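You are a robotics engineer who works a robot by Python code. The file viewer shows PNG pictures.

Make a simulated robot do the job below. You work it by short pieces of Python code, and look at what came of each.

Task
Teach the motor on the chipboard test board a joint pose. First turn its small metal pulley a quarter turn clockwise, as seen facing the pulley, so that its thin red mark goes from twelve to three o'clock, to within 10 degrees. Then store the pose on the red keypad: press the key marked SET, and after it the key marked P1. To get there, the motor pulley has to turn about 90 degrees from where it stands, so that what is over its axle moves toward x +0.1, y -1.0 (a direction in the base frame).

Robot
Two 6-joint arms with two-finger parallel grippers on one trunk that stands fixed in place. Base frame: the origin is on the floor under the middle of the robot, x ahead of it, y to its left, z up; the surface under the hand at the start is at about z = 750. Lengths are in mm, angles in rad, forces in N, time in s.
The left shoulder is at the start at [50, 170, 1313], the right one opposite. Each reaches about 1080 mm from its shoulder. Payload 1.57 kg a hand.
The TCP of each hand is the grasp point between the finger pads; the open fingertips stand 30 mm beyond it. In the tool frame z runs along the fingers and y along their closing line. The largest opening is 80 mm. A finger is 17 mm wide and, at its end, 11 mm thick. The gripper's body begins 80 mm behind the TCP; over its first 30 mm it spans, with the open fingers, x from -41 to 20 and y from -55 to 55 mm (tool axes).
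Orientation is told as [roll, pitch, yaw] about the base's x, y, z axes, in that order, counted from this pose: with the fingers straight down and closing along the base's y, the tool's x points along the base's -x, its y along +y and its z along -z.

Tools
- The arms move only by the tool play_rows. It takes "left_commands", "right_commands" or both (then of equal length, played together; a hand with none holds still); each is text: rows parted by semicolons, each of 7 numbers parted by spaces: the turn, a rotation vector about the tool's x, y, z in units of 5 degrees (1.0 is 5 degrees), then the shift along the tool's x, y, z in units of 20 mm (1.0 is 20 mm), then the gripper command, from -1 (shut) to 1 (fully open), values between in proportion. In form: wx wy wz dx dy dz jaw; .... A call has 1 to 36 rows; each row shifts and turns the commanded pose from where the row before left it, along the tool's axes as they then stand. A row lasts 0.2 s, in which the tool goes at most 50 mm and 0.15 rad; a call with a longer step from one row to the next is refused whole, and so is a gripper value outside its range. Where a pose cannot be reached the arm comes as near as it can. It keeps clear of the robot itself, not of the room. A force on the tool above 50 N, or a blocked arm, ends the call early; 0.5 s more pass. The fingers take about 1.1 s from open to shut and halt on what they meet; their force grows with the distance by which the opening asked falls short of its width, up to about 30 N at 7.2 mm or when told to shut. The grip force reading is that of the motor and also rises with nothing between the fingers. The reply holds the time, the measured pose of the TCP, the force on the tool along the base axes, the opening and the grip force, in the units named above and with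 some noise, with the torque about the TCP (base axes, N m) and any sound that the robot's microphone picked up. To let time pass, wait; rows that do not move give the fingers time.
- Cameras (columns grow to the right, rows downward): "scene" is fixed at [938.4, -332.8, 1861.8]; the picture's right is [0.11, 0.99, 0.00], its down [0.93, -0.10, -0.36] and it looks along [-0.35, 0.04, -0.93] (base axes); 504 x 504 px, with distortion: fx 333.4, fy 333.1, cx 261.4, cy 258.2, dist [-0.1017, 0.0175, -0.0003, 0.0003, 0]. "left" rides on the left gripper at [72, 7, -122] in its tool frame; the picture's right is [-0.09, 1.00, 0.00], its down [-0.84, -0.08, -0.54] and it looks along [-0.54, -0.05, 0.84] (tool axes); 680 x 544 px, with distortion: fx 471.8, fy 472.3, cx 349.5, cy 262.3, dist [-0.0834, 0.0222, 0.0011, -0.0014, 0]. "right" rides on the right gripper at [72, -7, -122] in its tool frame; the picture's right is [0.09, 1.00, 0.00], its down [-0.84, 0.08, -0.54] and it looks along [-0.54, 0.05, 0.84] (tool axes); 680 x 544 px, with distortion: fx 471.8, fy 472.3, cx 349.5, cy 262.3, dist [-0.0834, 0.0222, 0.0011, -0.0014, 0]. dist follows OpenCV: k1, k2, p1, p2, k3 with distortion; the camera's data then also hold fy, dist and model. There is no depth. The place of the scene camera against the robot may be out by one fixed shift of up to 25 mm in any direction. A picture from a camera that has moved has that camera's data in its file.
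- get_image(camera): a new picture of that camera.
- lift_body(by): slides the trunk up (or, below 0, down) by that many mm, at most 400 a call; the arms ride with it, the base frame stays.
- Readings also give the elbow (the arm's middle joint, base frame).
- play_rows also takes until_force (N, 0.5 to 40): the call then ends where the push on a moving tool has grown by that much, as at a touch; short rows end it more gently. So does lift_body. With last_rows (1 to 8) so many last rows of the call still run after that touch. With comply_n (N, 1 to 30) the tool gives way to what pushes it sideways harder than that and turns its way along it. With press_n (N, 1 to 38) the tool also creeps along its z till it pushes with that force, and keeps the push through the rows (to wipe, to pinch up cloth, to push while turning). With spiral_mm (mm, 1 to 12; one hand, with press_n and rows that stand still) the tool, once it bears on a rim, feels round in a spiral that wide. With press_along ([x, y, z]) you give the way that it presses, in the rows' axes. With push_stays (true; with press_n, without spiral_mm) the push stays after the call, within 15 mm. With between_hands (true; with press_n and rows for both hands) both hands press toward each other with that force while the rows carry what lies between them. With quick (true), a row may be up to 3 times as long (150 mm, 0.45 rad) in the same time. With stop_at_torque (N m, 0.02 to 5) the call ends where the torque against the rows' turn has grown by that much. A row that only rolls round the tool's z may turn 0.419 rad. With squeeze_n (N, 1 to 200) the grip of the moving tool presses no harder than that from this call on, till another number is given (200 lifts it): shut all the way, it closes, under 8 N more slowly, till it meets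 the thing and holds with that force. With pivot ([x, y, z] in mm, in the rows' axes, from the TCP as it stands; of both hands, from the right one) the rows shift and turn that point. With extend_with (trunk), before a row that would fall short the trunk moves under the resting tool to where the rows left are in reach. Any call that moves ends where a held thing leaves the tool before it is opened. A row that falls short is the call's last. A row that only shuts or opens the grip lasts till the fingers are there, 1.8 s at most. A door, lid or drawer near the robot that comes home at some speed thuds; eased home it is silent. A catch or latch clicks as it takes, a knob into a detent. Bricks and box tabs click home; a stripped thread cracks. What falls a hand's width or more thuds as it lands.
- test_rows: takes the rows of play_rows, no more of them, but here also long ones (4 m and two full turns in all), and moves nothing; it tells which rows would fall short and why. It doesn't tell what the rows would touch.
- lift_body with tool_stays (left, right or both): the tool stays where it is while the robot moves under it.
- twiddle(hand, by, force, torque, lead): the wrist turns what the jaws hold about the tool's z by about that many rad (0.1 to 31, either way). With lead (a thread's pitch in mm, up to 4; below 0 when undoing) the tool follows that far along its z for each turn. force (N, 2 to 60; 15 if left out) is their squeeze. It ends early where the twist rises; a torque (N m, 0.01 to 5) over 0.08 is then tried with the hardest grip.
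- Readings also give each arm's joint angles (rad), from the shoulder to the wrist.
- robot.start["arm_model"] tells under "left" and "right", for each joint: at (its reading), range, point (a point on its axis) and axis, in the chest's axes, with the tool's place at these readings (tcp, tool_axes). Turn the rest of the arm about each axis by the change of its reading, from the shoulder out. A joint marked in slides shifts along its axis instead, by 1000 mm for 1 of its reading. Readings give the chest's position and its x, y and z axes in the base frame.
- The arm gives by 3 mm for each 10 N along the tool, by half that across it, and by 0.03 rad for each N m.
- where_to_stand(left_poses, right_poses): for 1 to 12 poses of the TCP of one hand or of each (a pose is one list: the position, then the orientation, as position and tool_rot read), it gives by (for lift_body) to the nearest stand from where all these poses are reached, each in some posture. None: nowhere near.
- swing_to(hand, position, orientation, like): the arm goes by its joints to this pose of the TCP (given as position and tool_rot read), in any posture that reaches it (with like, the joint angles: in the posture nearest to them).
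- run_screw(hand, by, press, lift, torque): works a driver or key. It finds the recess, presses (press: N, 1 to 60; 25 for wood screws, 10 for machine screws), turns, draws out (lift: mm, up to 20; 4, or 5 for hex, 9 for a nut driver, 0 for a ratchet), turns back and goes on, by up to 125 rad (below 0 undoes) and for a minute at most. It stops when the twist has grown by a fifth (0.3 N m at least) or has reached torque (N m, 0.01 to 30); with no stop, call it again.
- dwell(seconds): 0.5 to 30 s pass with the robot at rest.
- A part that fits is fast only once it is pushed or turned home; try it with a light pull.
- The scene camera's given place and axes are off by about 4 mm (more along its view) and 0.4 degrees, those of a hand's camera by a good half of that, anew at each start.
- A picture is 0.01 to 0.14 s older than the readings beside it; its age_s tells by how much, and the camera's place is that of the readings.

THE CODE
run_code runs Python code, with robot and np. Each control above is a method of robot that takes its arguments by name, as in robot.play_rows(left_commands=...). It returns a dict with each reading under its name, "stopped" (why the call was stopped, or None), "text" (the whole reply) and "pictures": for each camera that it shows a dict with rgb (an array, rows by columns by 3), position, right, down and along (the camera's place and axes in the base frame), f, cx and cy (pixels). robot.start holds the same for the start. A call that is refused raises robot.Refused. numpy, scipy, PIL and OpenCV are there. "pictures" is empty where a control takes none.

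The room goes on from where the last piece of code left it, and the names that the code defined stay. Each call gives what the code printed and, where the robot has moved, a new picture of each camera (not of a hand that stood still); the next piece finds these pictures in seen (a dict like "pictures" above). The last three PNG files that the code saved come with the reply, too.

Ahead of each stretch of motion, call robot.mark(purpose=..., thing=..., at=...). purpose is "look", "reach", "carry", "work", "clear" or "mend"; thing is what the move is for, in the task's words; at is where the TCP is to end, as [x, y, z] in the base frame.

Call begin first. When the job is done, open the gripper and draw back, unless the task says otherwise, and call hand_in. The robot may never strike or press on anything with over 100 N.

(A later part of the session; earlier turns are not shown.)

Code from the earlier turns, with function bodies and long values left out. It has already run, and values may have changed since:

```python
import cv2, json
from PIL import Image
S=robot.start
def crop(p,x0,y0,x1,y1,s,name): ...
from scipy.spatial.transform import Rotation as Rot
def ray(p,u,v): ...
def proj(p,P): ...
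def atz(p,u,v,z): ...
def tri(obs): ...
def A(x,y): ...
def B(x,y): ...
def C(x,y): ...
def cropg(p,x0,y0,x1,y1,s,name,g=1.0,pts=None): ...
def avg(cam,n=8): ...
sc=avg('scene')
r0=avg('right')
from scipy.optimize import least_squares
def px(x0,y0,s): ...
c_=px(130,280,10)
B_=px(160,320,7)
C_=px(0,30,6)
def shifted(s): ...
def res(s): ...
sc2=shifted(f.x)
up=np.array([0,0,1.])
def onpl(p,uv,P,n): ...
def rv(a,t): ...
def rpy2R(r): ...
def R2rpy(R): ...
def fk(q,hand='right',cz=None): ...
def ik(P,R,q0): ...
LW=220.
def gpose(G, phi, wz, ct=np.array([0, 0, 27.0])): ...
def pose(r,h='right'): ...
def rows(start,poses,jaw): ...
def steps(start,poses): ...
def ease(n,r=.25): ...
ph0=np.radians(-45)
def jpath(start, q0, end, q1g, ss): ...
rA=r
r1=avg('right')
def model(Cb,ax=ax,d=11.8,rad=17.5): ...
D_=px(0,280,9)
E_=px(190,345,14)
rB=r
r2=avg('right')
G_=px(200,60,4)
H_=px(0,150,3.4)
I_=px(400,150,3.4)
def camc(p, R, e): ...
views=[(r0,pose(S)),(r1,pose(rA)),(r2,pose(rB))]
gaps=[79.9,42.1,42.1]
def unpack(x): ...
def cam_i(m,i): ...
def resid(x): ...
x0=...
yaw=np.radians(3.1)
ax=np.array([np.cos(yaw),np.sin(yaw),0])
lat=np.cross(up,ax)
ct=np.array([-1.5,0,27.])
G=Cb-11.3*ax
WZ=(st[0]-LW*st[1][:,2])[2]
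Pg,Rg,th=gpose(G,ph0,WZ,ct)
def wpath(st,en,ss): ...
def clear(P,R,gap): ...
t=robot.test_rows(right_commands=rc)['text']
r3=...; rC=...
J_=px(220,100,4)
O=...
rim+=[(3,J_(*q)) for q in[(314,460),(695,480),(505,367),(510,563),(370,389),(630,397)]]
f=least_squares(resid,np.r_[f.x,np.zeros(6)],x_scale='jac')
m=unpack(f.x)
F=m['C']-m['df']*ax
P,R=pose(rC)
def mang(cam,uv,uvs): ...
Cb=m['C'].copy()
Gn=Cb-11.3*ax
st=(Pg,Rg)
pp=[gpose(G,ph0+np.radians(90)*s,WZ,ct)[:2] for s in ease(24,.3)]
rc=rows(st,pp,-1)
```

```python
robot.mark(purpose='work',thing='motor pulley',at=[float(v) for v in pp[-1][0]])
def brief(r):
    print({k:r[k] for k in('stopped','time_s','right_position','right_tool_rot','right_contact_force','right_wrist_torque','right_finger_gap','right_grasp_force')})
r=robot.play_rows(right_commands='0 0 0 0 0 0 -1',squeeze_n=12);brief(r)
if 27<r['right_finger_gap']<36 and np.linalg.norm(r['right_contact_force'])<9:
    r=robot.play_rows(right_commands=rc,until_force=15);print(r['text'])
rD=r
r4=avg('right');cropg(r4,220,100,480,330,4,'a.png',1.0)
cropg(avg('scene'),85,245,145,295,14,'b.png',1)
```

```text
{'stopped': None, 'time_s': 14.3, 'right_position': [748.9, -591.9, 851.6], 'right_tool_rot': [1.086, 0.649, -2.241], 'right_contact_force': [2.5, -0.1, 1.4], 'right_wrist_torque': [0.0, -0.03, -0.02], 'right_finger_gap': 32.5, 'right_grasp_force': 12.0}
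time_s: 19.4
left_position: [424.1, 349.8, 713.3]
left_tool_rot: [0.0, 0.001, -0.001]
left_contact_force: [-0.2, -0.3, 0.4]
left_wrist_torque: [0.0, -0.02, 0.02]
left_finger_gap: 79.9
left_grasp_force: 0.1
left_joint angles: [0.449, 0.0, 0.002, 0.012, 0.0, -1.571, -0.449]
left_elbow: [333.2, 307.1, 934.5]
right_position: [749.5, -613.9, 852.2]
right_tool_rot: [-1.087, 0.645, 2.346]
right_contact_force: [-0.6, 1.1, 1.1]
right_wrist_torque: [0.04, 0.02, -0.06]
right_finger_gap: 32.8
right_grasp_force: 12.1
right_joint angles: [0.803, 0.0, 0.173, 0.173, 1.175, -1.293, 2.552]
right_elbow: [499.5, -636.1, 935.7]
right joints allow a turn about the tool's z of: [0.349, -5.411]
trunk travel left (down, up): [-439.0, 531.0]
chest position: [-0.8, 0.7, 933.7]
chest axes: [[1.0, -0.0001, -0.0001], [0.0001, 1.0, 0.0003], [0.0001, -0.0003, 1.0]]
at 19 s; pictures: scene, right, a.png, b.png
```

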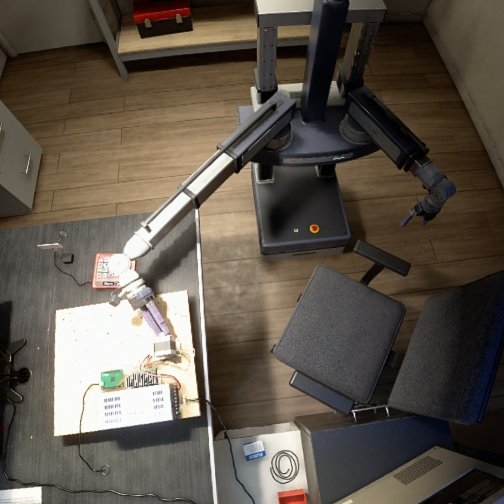

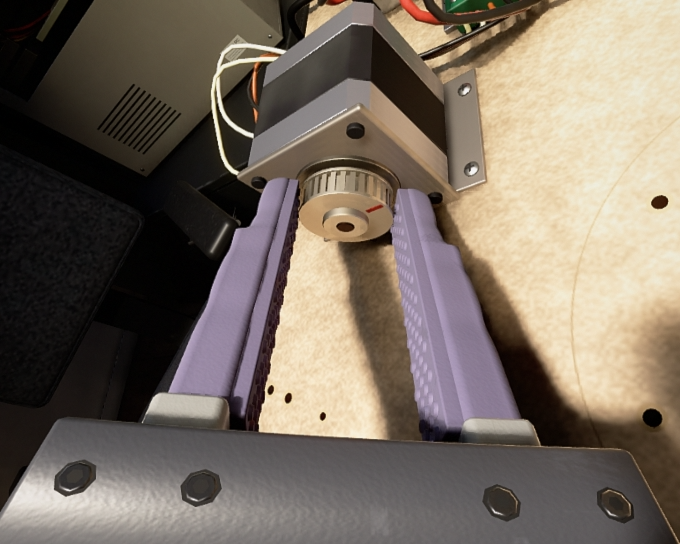

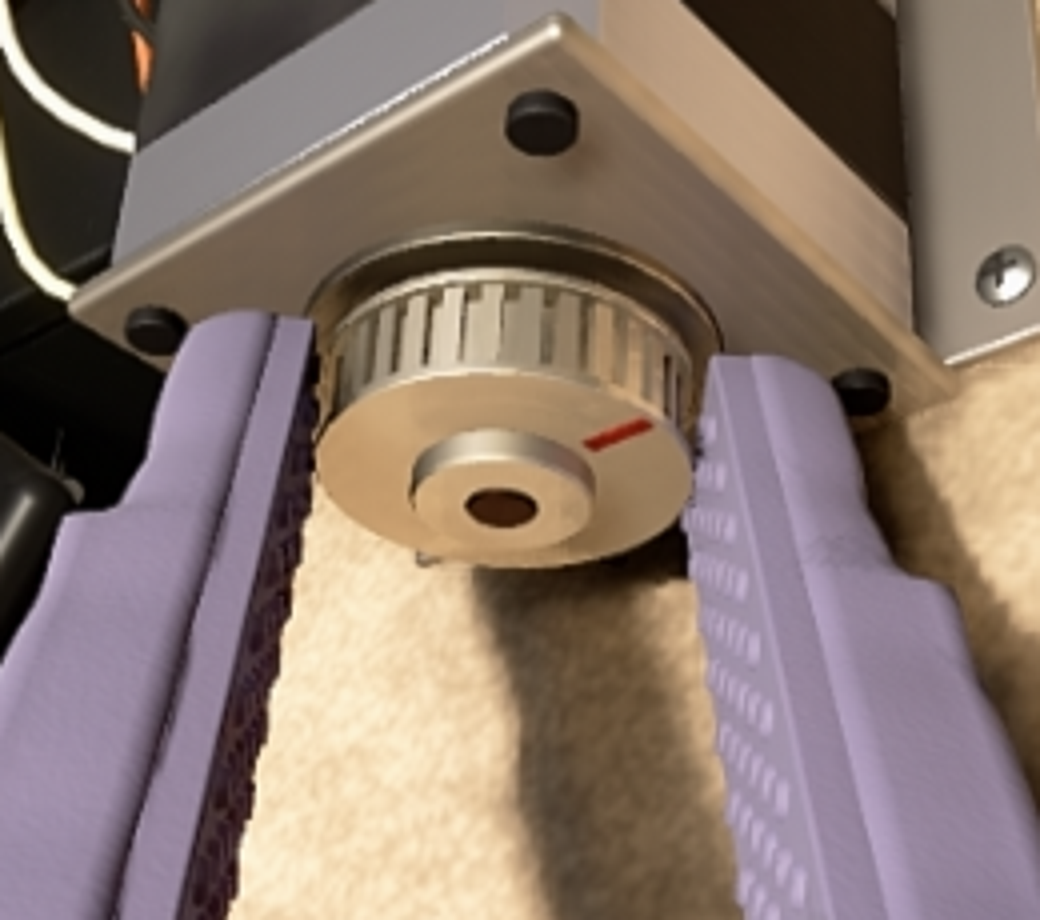

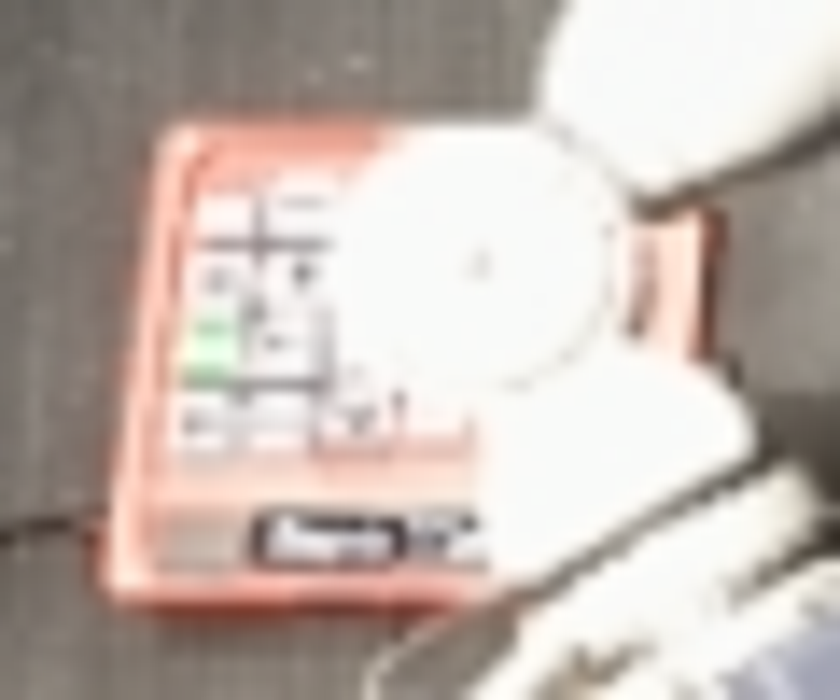

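```python
print(mang(camc(r4,pose(rD)[1],m['e']),J_(650,425),J_(501,508)))
st=pp[-1];ph1=np.radians(45)
en=gpose(G-38*ax+22*(rv(ax,ph1)@up),ph1,WZ,ct)[:2]
pb=[st]+wpath(st,en,ease(6,.4))
print([clear(*p,39) for p in pb])
rc=rows(st,pb,-0.04);t=robot.test_rows(right_commands=rc)['text'];print(t)
if 'every row' in t:
    robot.mark(purpose='clear',thing='motor pulley',at=[float(v) for v in en[0]+[0,0,57]])
    r=robot.play_rows(right_commands=rc);brief(r)
    if not r['stopped']:
        r=robot.lift_body(by=57);brief(r)
rE=r;r5=avg('right');cropg(r5,230,170,450,380,4,'a.png',1.0)
cropg(avg('scene'),85,245,145,295,14,'b.png',1.6)
```

```text
(np.float64(93.88364676451324), np.float64(15.209803950789459))
[array([ 8.4,  3.9,  3.2, -0. ]), array([ 8.9,  5. ,  6. , -0. ]), array([10.3,  8. , 13.3, -0. ]), array([12. , 11.5, 22.2, -0. ]), array([13.7, 15.2, 31.3,  0. ]), array([15.2, 18.2, 38.9,  0. ]), array([15.8, 19.4, 41.9,  0. ])]
every row is in reach
{'stopped': None, 'time_s': 21.6, 'right_position': [710.3, -630.0, 864.5], 'right_tool_rot': [-1.161, 0.689, 2.227], 'right_contact_force': [0.3, 0.3, 0.4], 'right_wrist_torque': [0.01, -0.03, -0.01], 'right_finger_gap': 38.8, 'right_grasp_force': 0.1}
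{'stopped': None, 'time_s': 22.9, 'right_position': [709.6, -630.2, 922.2], 'right_tool_rot': [-1.161, 0.689, 2.227], 'right_contact_force': [0.0, 0.1, -0.2], 'right_wrist_torque': [0.01, 0.01, 0.0], 'right_finger_gap': 38.8, 'right_grasp_force': 0.1}
at 23 s; pictures: scene, right, left, a.png, b.png
```

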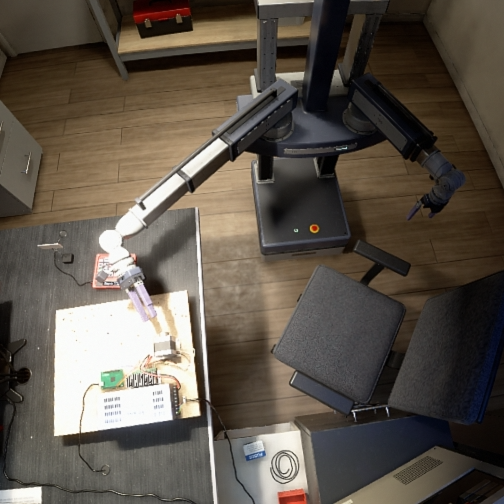

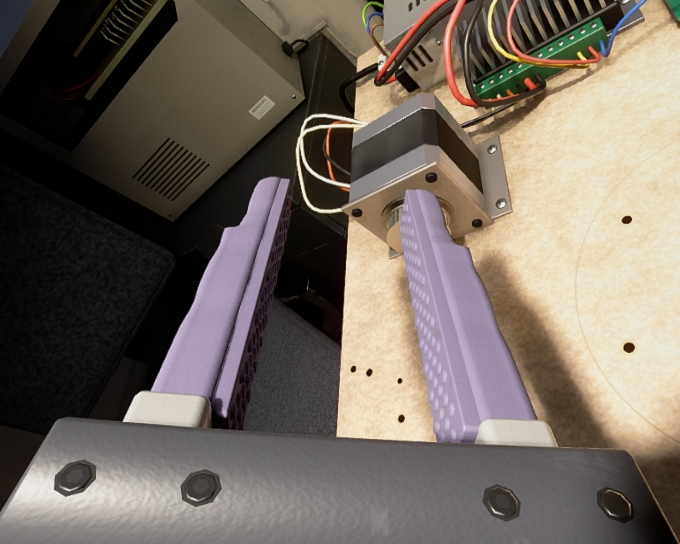

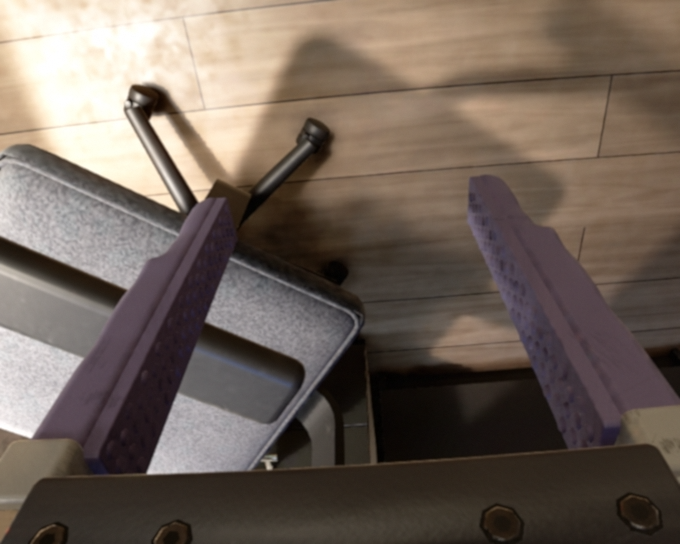

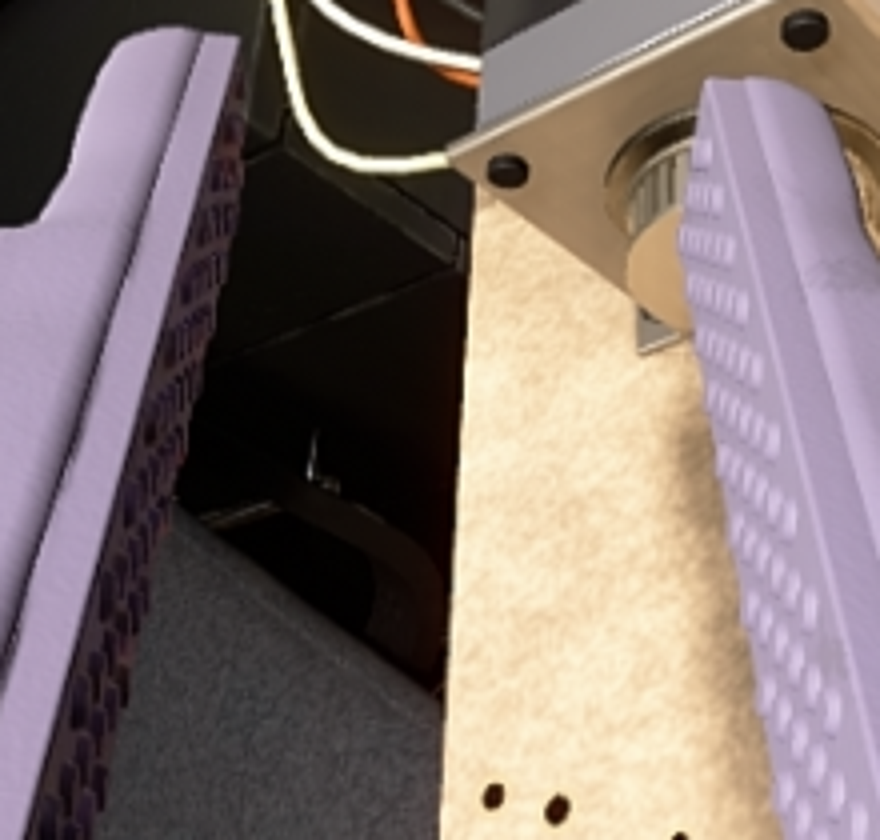

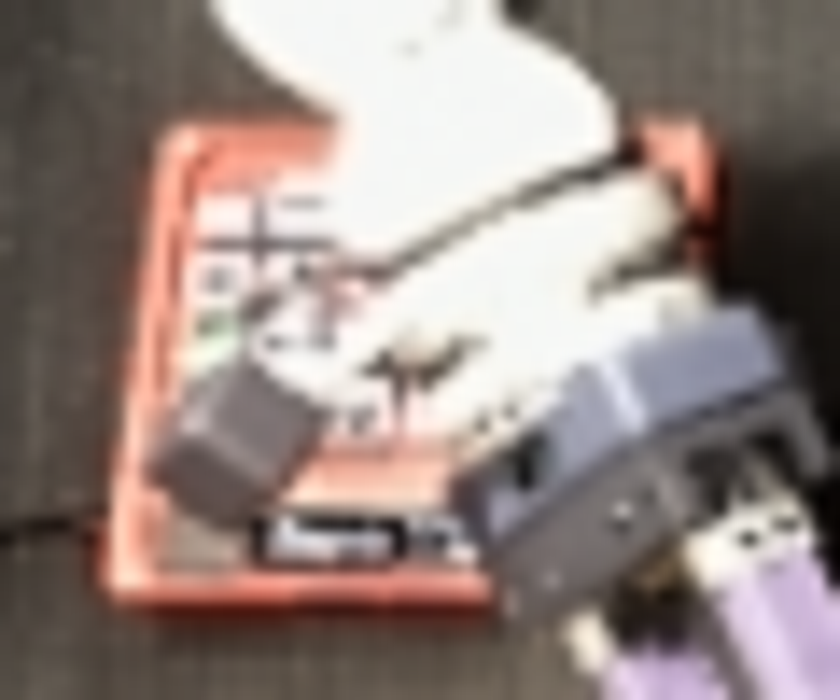

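```python
c0=cam_i(m,0)
kz=777.
kP1=atz(c0,*C_(478,652),kz);kH=atz(c0,*C_(435,290),kz);kP4=atz(c0,*C_(113,635),kz);print(kP1,kH,kP4)
ky=np.arctan2(*(kP1-kH)[1::-1]);print(np.degrees(ky))
ku=np.array([np.cos(ky),np.sin(ky),0]);kv=np.cross(up,ku)
def key(row,col): return kP1-19*row*ku-19*col*kv
st=pose(rE);WK=(st[0]-LW*st[1][:,2])[2];print(WK)
kc=np.array([-8,-9.5,29.5])
def kpose(T):
    d=0.58*ku-0.81*kv;d/=np.linalg.norm(d);a=np.cross(-up,d);Rd=rpy2R([0,0,np.pi+ky])
    from scipy.optimize import brentq
    def mk(t):
        R=rv(a,t)@Rd;return T-R@kc,R
    t=brentq(lambda t:(mk(t)[0]-LW*mk(t)[1][:,2])[2]-WK,0.1,1.5);return mk(t)
def simcam(P,R):
    Pr,Rr=pose(rC);c=cam_i(m,3);q=dict(c);q['position']=P+R@Rr.T@(c['position']-Pr)
    for k in('right','down','along'):q[k]=R@Rr.T@c[k]
    return q
Th=key(1,5)+[-12,0,35];hv=kpose(Th);print(Th,hv[0],hv[1][:,2],kpose(key(1,5))[1][:,2])
c=simcam(*hv);im=np.full((544,680,3),255,np.uint8)
fp=proj(c,[hv[0]+hv[1]@np.array([x,y*(11 if z==30 else 18),z]) for x in(-8.5,8.5) for y in(-1,1) for z in(30,8,-55)])
cv2.fillConvexPoly(im,cv2.convexHull(fp.astype(np.int32)),(180,160,220))
for i in range(-2,4):
    for j in range(6):
        u,v=proj(c,key(i,j))[0];cv2.putText(im,f'{i}{j}',(int(u)-8,int(v)+4),0,.4,(0,0,0))
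Image.fromarray(im).save('a.png')
ss=ease(16,.3);pk,qk=jpath(st,rE['right_joint angles'],hv,[1,0,.14,.14,0,-.8,2.2],ss);print(qk,steps(st,pk))
for P,R in pk: print(P+R@kc,(P-LW*R[:,2]))
rc=rows(st,pk,-1);print(robot.test_rows(right_commands=rc)['text'])
```

```text
[ 540.266 -744.024  777.   ] [ 483.326 -739.389  777.   ] [ 541.473 -804.909  777.   ]
-4.6540810960430266
989.8577534894717
[ 501.62  -837.169  812.   ] [ 495.586 -825.214  841.071] [ 0.379 -0.632 -0.676] [ 0.291 -0.485 -0.825]
[ 0.959  0.     0.116  0.116 -0.078 -0.746  2.298] (np.float64(26.513399947916945), 0.12399943721851034)
[ 729.913 -610.461  910.962] [ 514.326 -708.961  989.857]
[ 725.119 -617.754  900.188] [ 510.287 -708.374  989.855]
[ 716.697 -629.689  884.277] [ 504.056 -707.421  989.853]
[ 704.57  -645.552  865.903] [ 496.318 -706.155  989.85 ]
[ 689.426 -663.901  847.954] [ 487.912 -704.677  989.848]
[ 672.433 -683.149  832.397] [ 479.517 -703.091  989.846]
[ 653.916 -702.93   819.527] [ 471.175 -701.406  989.845]
[ 634.156 -722.959  809.491] [ 462.889 -699.622  989.844]
[ 613.456 -742.95   802.379] [ 454.657 -697.74   989.845]
[ 592.133 -762.626  798.222] [ 446.483 -695.761  989.846]
[ 570.51  -781.718  796.993] [ 438.366 -693.685  989.847]
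[ 549.015 -799.891  798.593] [ 430.347 -691.524  989.85 ]
[ 529.629 -815.609  802.41 ] [ 423.06  -689.463  989.852]
[ 514.454 -827.463  806.991] [ 417.256 -687.756  989.855]
[ 504.88  -834.732  810.626] [ 413.526 -686.626  989.857]
[ 501.62  -837.169  812.   ] [ 412.24  -686.231  989.858]
every row is in reach
at 23 s; pictures: scene, a.png
```

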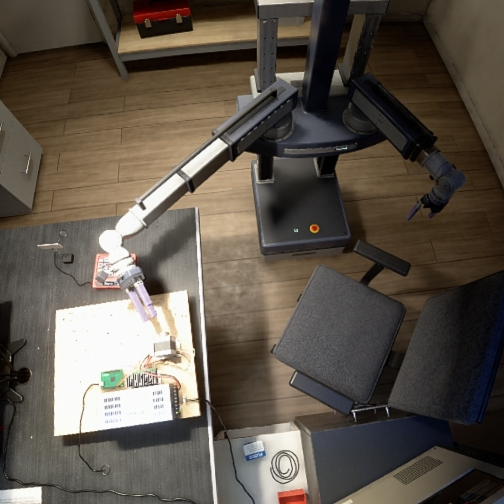

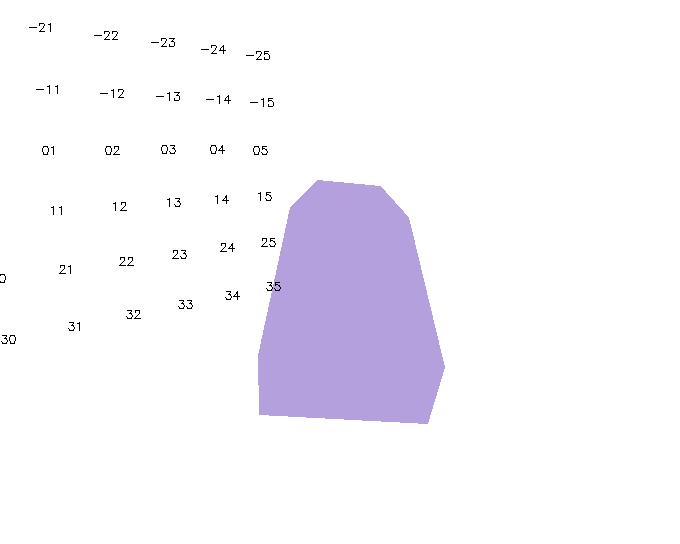

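```python
from scipy.optimize import brentq
def setz(P,R,z):
    W=P-LW*R[:,2];a=np.cross(R[:,2],up);a/=np.linalg.norm(a)
    t=brentq(lambda t:(W+rv(a,t)@R@(kc+[0,0,LW]))[2]-z,-.3,.7);Q=rv(a,t)@R;return W+LW*Q[:,2],Q
Th=key(1,5)+[-18,0,36];hv=kpose(Th)
pk,qk=jpath(st,rE['right_joint angles'],hv,[1,0,.14,.14,0,-.8,2.2],ss)
z0=(st[0]+st[1]@kc)[2]
pk=[setz(P,R,z0+(Th[2]-z0)*s) for (P,R),s in zip(pk,ss)]
for P,R in pk[::2]: print(P+R@kc)
rc=rows(st,pk,-1);t=robot.test_rows(right_commands=rc)['text'];print(t,steps(st,pk))
if 'every row' in t:
    robot.mark(purpose='reach',thing='key marked SET',at=[float(v) for v in hv[0]])
    r=robot.play_rows(right_commands=rc);brief(r);rF=r
    r6=avg('right');cropg(r6,0,20,340,380,3.2,'a.png',1.0)
```

```text
[ 730.595 -610.202  913.445]
[ 723.787 -627.658  903.697]
[ 710.18  -661.446  888.229]
[ 688.5   -706.469  871.999]
[ 652.475 -758.566  855.769]
[ 598.353 -805.556  839.538]
[ 537.486 -831.798  824.07 ]
[ 500.396 -837.064  814.322]
every row is in reach (np.float64(32.500387878719266), 0.16389292774780112)
Traceback (most recent call last):
  File "code18", line 14, in <module>
    r=robot.play_rows(right_commands=rc);brief(r);rF=r
Refused: row 9 steps farther than a row can; nothing moved
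at 23 s; pictures: scene
```

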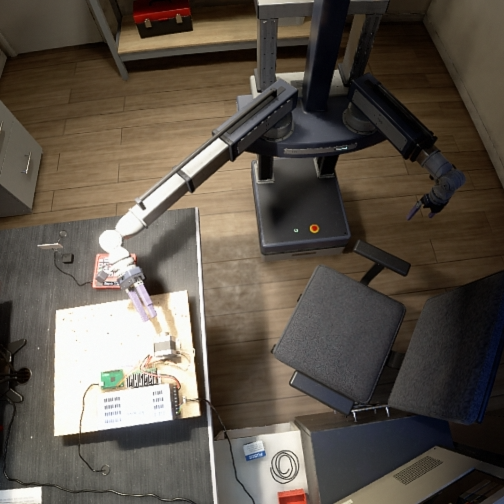

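```python
ss=ease(19,.3)
pk,qk=jpath(st,rE['right_joint angles'],hv,[1,0,.14,.14,0,-.8,2.2],ss)
pk=[setz(P,R,z0+(Th[2]-z0)*s) for (P,R),s in zip(pk,ss)]
rc=rows(st,pk,-1);t=robot.test_rows(right_commands=rc)['text'];print(t,steps(st,pk))
if 'every row' in t:
    r=robot.play_rows(right_commands=rc);brief(r);rF=r
    r6=avg('right');cropg(r6,0,20,340,380,3.2,'a.png',1.0)
```

```text
every row is in reach (np.float64(27.40923359683977), 0.13849960959142218)
{'stopped': None, 'time_s': 26.9, 'right_position': [490.7, -823.9, 842.1], 'right_tool_rot': [0.73, 0.445, -3.051], 'right_contact_force': [-1.0, 0.2, -0.2], 'right_wrist_torque': [0.0, 0.01, 0.01], 'right_finger_gap': 0.0, 'right_grasp_force': 11.7}
at 27 s; pictures: scene, right, a.png
```

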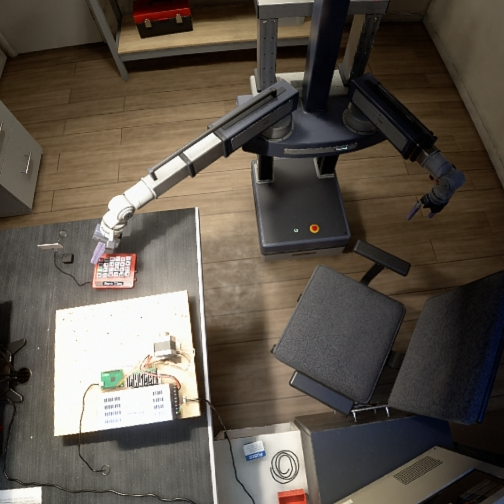

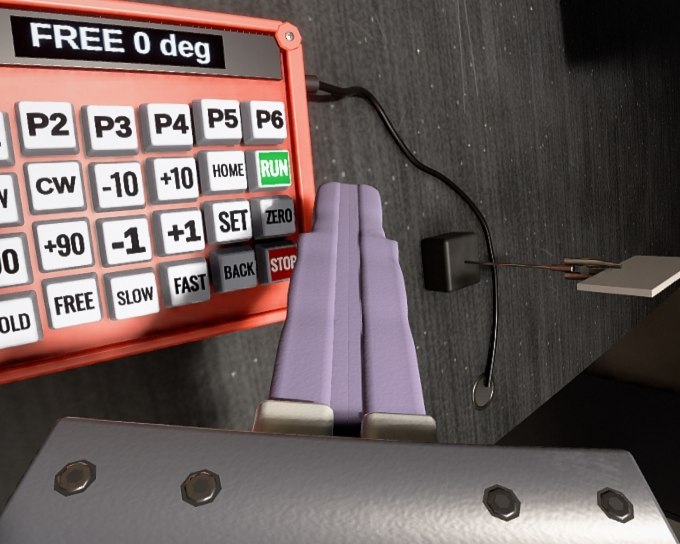

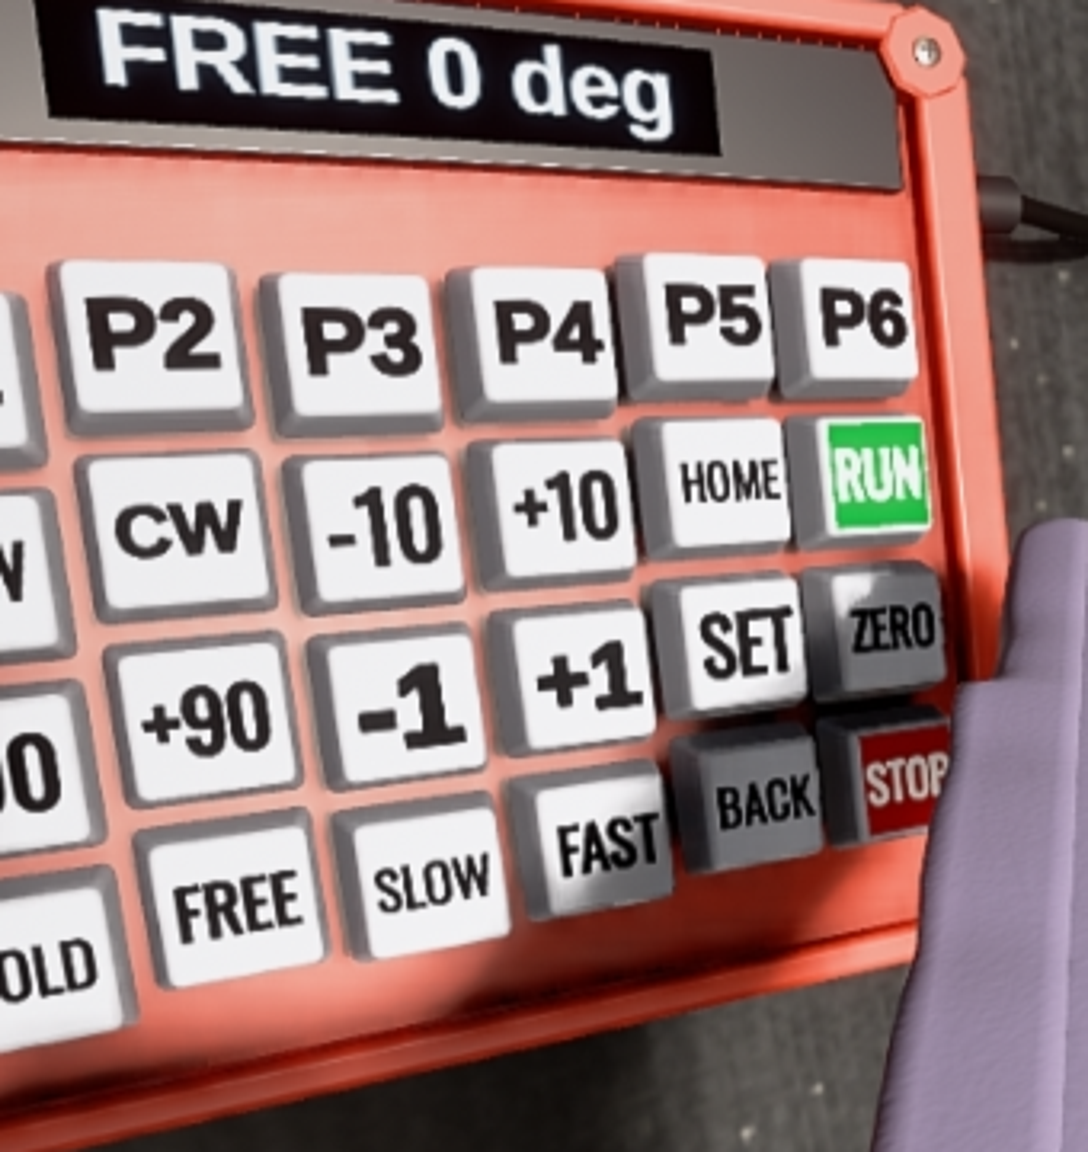

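```python
K_=px(0,20,3.2)
c6=camc(r6,pose(rF)[1],m['e']);c5=camc(r5,pose(rE)[1],m['e'])
lab={'P2':((0,1),(356,660),(153,333)),'P3':((0,2),(234,643),(361,342)),'P4':((0,3),(109,637),(550,333)),'CW':((1,1),(340,543),(179,529)),'-10':((1,2),(212,523),(386,526)),'+10':((1,3),(86,514),(566,507)),'+90':((2,1),(320,420),(205,719)),'-1':((2,2),(188,397),(412,706)),'+1':((2,3),(60,393),(590,676)),'FREE':((3,1),(303,293),(240,906)),'SLOW':((3,2),(171,274),(433,882))}
for k,(rc_,a,b) in lab.items():
    X,e=tri([(c0,*C_(*a)),(c6,*K_(*b))]);print(k,X,e,X-key(*rc_))
for z in (775,777,779,781): print(z,'SET',atz(c6,*K_(746,642),z),'P1',atz(c0,*C_(478,652),z))
pts=[F+rr*up for rr in(9,12,15)]+[F-rr*lat for rr in(9,12,15)]+[F]
cropg(r5,370,190,470,270,10,'a.png',1.0,pts)
print(rD['pictures'].keys(),rE['pictures'].keys())
ims=[np.asarray(p['rgb'])[274:292,92:132].astype(np.uint8) for p in(sc,rD['pictures'].get('scene',sc),seen['scene'])]
Image.fromarray(np.vstack(ims)).resize((800,1080),Image.BICUBIC).save('b.png')
P,R=pose(rF)
cropg(c6,270,150,430,290,6,'c.png',.8,[P+R@np.array([x,y,30]) for x in(-8.5,8.5) for y in(-11,0,11)])
```

```text
P2 [ 541.396 -762.438  780.886] [0.1, 0.1] [2.673 0.524 3.886]
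P3 [ 539.146 -781.001  782.752] [0.2, 0.2] [1.964 0.898 5.752]
P4 [ 538.659 -800.105  785.045] [0.2, 0.2] [3.019 0.731 8.045]
CW [ 522.503 -761.087  780.313] [0.1, 0.1] [2.716 0.333 3.313]
-10 [ 520.139 -780.136  782.012] [0.0, 0.0] [1.894 0.222 5.012]
+10 [ 519.606 -799.144  783.61 ] [0.2, 0.2] [2.903 0.15  6.61 ]
+90 [ 503.488 -759.752  780.285] [0.2, 0.2] [2.639 0.126 3.285]
-1 [ 500.953 -779.358  781.258] [0.3, 0.3] [ 1.646 -0.543  4.258]
+1 [ 500.816 -798.211  783.564] [0.1, 0.1] [ 3.05  -0.458  6.564]
FREE [ 484.407 -758.849  779.302] [0.1, 0.1] [ 2.495 -0.512  2.302]
SLOW [ 482.254 -777.332  781.663] [0.0, 0.0] [ 1.884 -0.058  4.663]
775 SET [ 500.966 -821.784  775.   ] P1 [ 541.01 -745.16  775.  ]
777 SET [ 501.088 -820.821  777.   ] P1 [ 540.266 -744.024  777.   ]
779 SET [ 501.209 -819.859  779.   ] P1 [ 539.521 -742.889  779.   ]
781 SET [ 501.331 -818.896  781.   ] P1 [ 538.776 -741.753  781.   ]
dict_keys([]) dict_keys([])
at 27 s; pictures: a.png, b.png, c.png
```

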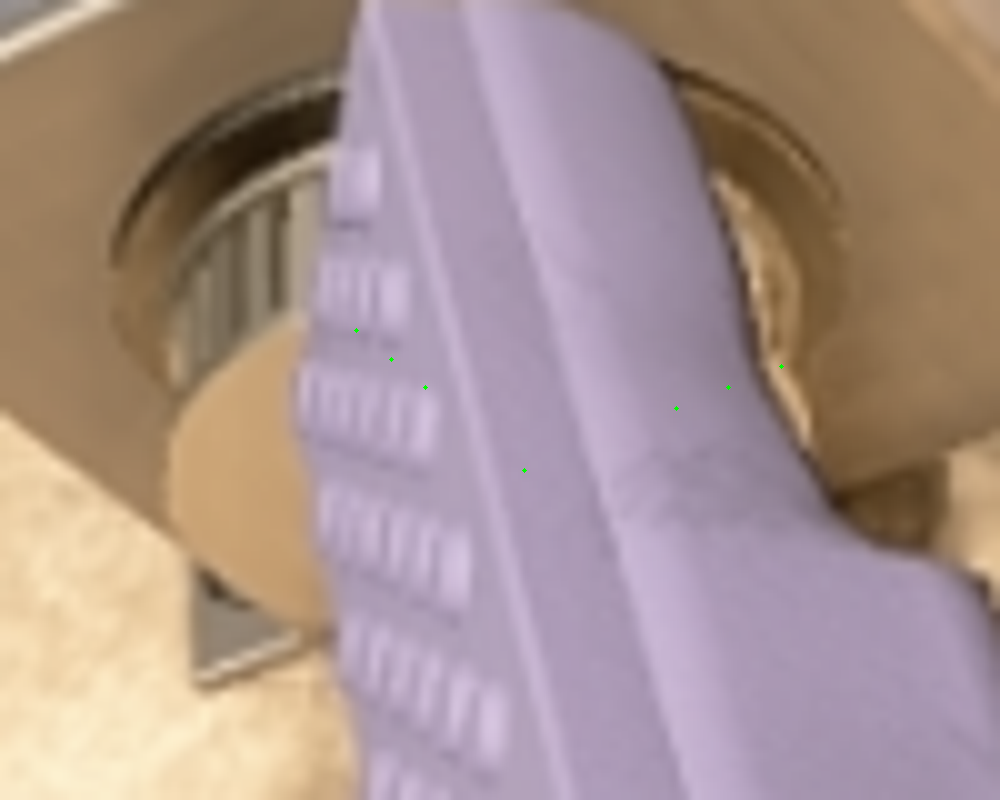

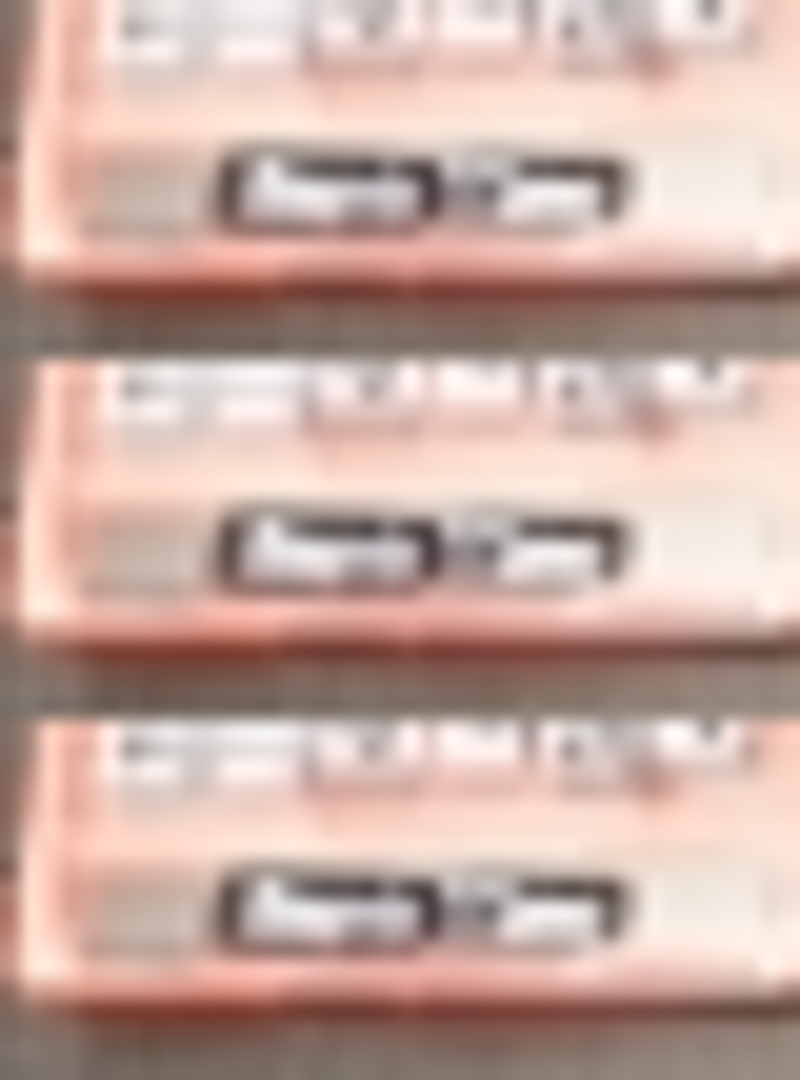

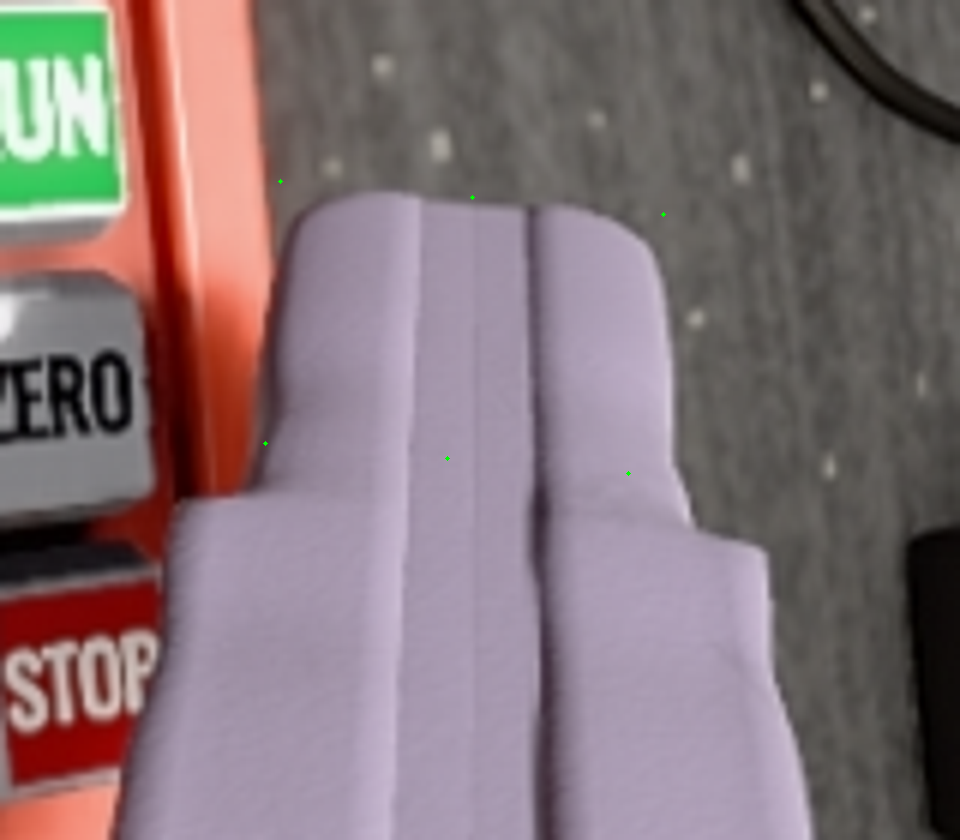

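```python
def ln(c,a,b): 
    n=np.cross(ray(c,*a)[1],ray(c,*b)[1]);return n/np.linalg.norm(n)
d=np.cross(ln(c6,K_(0,144),K_(898,188)),ln(c6,K_(0,1127),K_(905,935)));print('width dir',d/np.linalg.norm(d))
allk={(0,1):(153,333),(0,2):(361,342),(0,3):(550,333),(0,4):(714,314),(0,5):(864,317),(1,1):(179,529),(1,2):(386,526),(1,3):(566,507),(1,4):(731,482),(1,5):(879,474),(2,1):(205,719),(2,2):(412,706),(2,3):(590,676),(2,4):(746,642),(2,5):(893,627),(3,1):(240,906),(3,2):(433,882),(3,3):(608,845),(3,4):(767,801)}
def rk(x):
    Rk=Rot.from_rotvec(x[3:6]).as_matrix();g=lambda i,j:x[:3]+Rk@np.array([-i*x[6]+x[8+j],-j*x[7],x[14+j]]);r=[]
    for (i,j),uv in allk.items(): r+=list(proj(c6,g(i,j))[0]-K_(*uv))
    for k,(ij,a,b) in lab.items(): r+=list(2*(proj(c0,g(*ij))[0]-C_(*a)))
    for ij,a in [((0,0),(478,652)),((1,0),(463,536)),((2,0),(445,414)),((3,0),(432,290))]: r+=list(2*(proj(c0,g(*ij))[0]-C_(*a)))
    rk.g=g
    return np.r_[r,x[8:14]/1,x[14:20]/.5]
fk_=least_squares(rk,np.r_[540,-744,778,0,0,ky,19,19,np.zeros(12)]);print(fk_.x,np.abs(fk_.fun).max());rk(fk_.x)
for ij in[(0,0),(0,1),(1,0),(2,4),(2,3),(2,5),(1,4),(3,4),(1,5)]: print(ij,rk.g(*ij))
print('RUN',tri([(c6,*K_(879,474)),(sc2,85+212/14-.5,245+350/14-.5)]))
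print('motor check',tri([(sc2,*c_(398,608)),(cam_i(m,2),*G_(621,120))]),m['free'][0])
cropg(dict(sc2,rgb=sc['rgb']),85,245,145,295,16,'a.png',1.6,[rk.g(i,j) for i in range(4) for j in range(6)])
```

```text
width dir [ 0.069  0.99  -0.122]
[ 542.326 -743.387  778.638   -0.108   -0.024   -0.06    18.995   19.037
   -2.269    0.221   -0.941   -0.219    1.658    1.551   -0.102    0.075
    0.005    0.091    0.014   -0.083] 2.2693518926841394
(0, 0) [ 540.064 -743.265  778.474]
(0, 1) [ 541.38  -762.284  780.755]
(1, 0) [ 521.109 -742.152  777.954]
(2, 4) [ 501.411 -816.825  785.804]
(2, 3) [ 500.701 -797.815  783.792]
(2, 5) [ 500.141 -835.722  787.74 ]
(1, 4) [ 520.366 -817.938  786.324]
(3, 4) [ 482.456 -815.712  785.284]
(1, 5) [ 519.096 -836.834  788.261]
RUN (array([ 519.4  , -841.527,  781.214]), [0.3, 0.3])
motor check (array([ 800.686, -577.003,  866.316]), [1.8, 1.8]) [ 796.419 -576.901  868.574]
at 27 s; pictures: a.png
```

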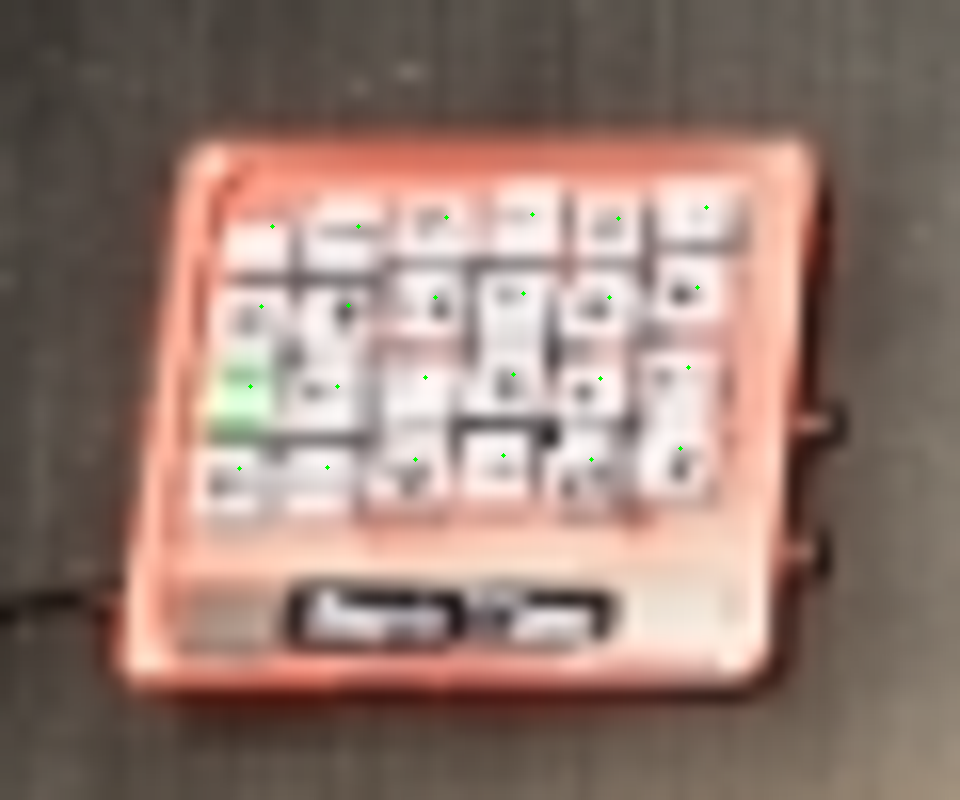

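```python
SET=atz(c6,*K_(746,642),785);P1=rk.g(0,0).copy();print(SET,P1)
off=-2.5*ku+2.5*kv
st=hv;T0=hv[0]+hv[1]@kc;T1=SET+off+[0,0,9];Tc=np.r_[T1[:2],T0[2]-3]
pk=[kpose((1-s)**2*T0+2*s*(1-s)*Tc+s*s*T1) for s in ease(7,.4)]
rc=rows(st,pk,-1);t=robot.test_rows(right_commands=rc)['text'];print(t,steps(st,pk))
if 'every row' in t:
    robot.mark(purpose='reach',thing='key marked SET',at=[float(v) for v in pk[-1][0]])
    r=robot.play_rows(right_commands=rc);brief(r);rG=r;print(pk[-1][0])
    r7=avg('right');c7=camc(r7,pose(rG)[1],m['e']);cropg(c7,100,40,400,360,3.4,'a.png',1.0,[rk.g(i,j) for i in range(4) for j in range(6)])
```

```text
[ 501.574 -816.97   785.   ] [ 540.064 -743.265  778.474]
every row is in reach (np.float64(6.521272278693292), 0.028752083389096458)
{'stopped': None, 'time_s': 28.6, 'right_position': [493.5, -804.2, 824.9], 'right_tool_rot': [0.613, 0.396, -3.1], 'right_contact_force': [0.5, -0.2, 0.2], 'right_wrist_torque': [-0.01, -0.01, 0.01], 'right_finger_gap': 0.0, 'right_grasp_force': 11.8}
[ 494.915 -805.096  824.35 ]
at 29 s; pictures: scene, right, a.png
```

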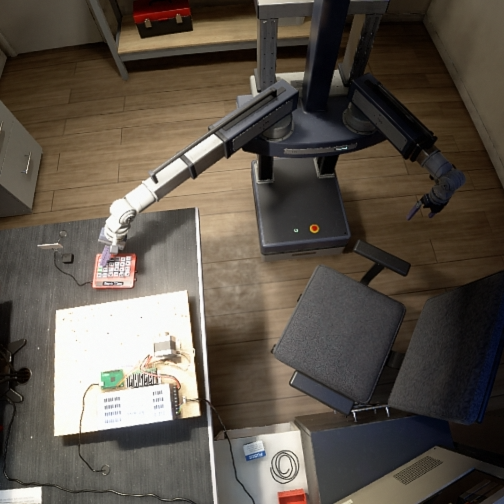

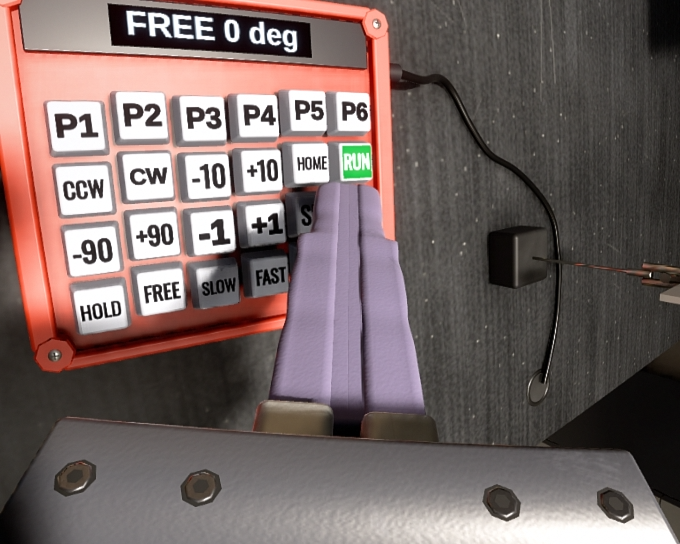

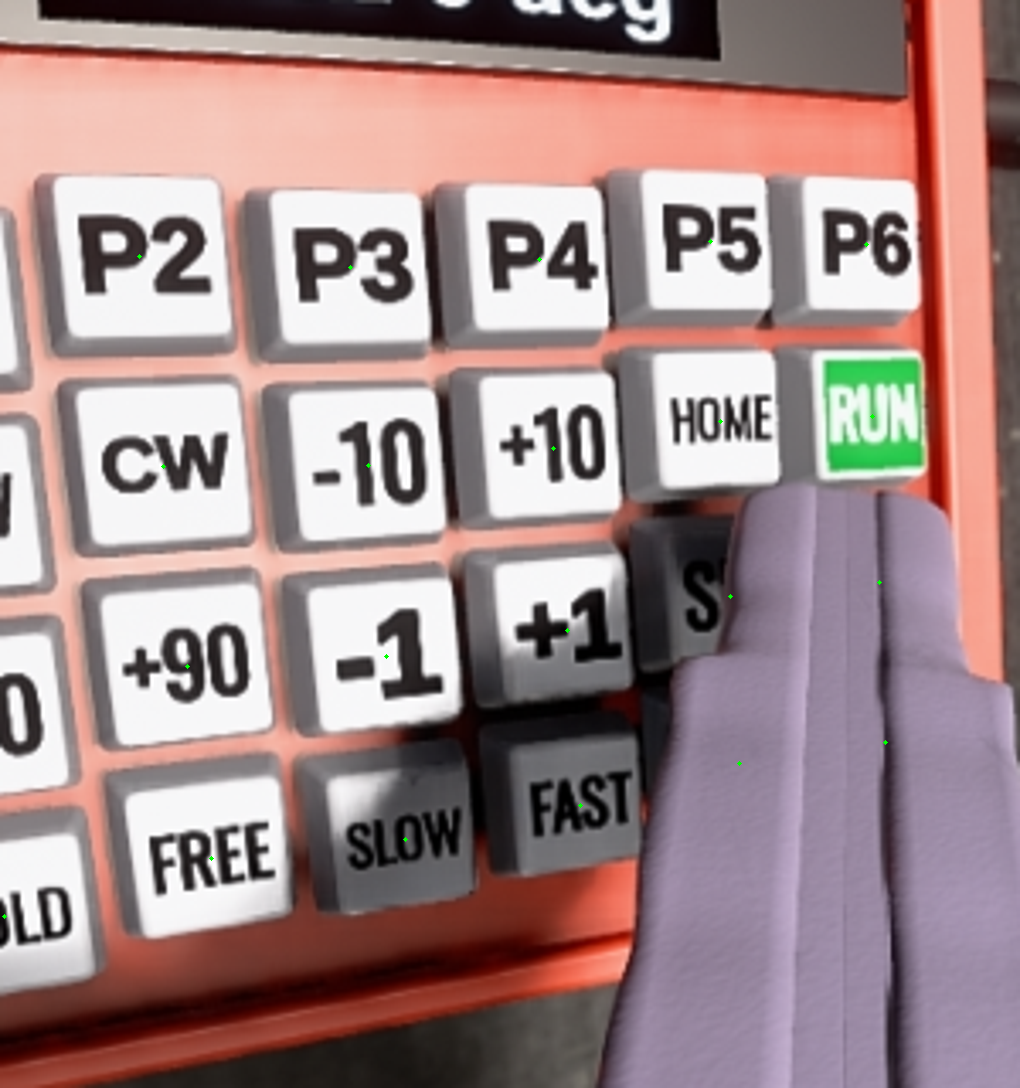

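```python
off=-2.2*ku+2.2*kv
st=pose(rG);WK=(st[0]-LW*st[1][:,2])[2];T0=st[0]+st[1]@kc;print(T0-SET,WK)
def press_rows(st,K,pre):
    dn=pre+[kpose(K+off+[0,0,z]) for z in np.arange(1.3,-7.5,-1.2)]
    back=[kpose(K+off+[0,0,z]) for z in (0,6,10)]
    return rows(st,dn,-1)+'; '+rows(kpose(K+off+[0,0,-4.5]),back,-1)
rc=press_rows(st,SET,[kpose(SET+off+[0,0,z]) for z in (7.5,5,2.8)])
t=robot.test_rows(right_commands=rc)['text'];print(t)
if 'every row' in t:
    robot.mark(purpose='work',thing='key marked SET',at=[float(v) for v in kpose(SET+off+[0,0,-4])[0]])
    r=robot.play_rows(right_commands=rc,until_force=4,last_rows=3);print(r['text']);rH=r
    P,R=pose(r);print(P+R@kc-SET)
```

```text
[-3.66   3.744  9.51 ] 990.9180536113091
every row is in reach
time_s: 31.9
left_position: [423.3, 350.4, 771.1]
left_tool_rot: [0.001, 0.001, -0.001]
left_contact_force: [0.2, -0.6, 0.6]
left_wrist_torque: [-0.04, 0.0, -0.01]
left_finger_gap: 79.9
left_grasp_force: 0.1
left_joint angles: [0.449, 0.0, 0.002, 0.012, 0.0, -1.571, -0.449]
left_elbow: [335.6, 306.4, 991.3]
right_position: [496.1, -804.7, 825.4]
right_tool_rot: [0.632, 0.391, -3.093]
right_contact_force: [-0.1, 0.5, 0.3]
right_wrist_torque: [-0.02, 0.01, -0.01]
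right_finger_gap: 0.0
right_grasp_force: 12.2
right_joint angles: [0.939, 0.0, 0.115, 0.115, -0.091, -0.846, 2.318]
right_elbow: [363.8, -594.8, 990.7]
right joints allow a turn about the tool's z of: [0.698, -5.236]
a touch in row 9; it went on from row 12
trunk travel left (down, up): [-496.0, 474.0]
chest position: [-0.1, -0.4, 989.9]
chest axes: [[1.0, 0.0, 0.0], [0.0, 1.0, 0.0005], [0.0, -0.0005, 1.0]]
heard: click, click
[-1.19   2.705 10.157]
at 32 s; pictures: scene
```

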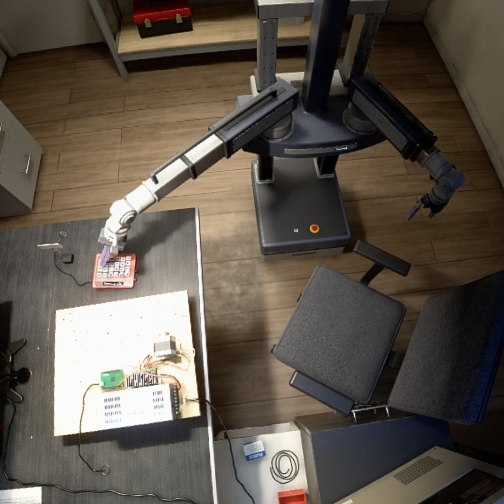

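```python
r8=avg('right',3);c8=camc(r8,pose(rH)[1],m['e']);cropg(c8,0,0,420,380,2.6,'a.png',1.0,[rk.g(i,j) for i in range(4) for j in range(6)])
print(atz(c7,77,126.5,P1[2]),P1)
```

```text
[ 539.446 -744.044  778.474] [ 540.064 -743.265  778.474]
at 32 s; pictures: a.png
```

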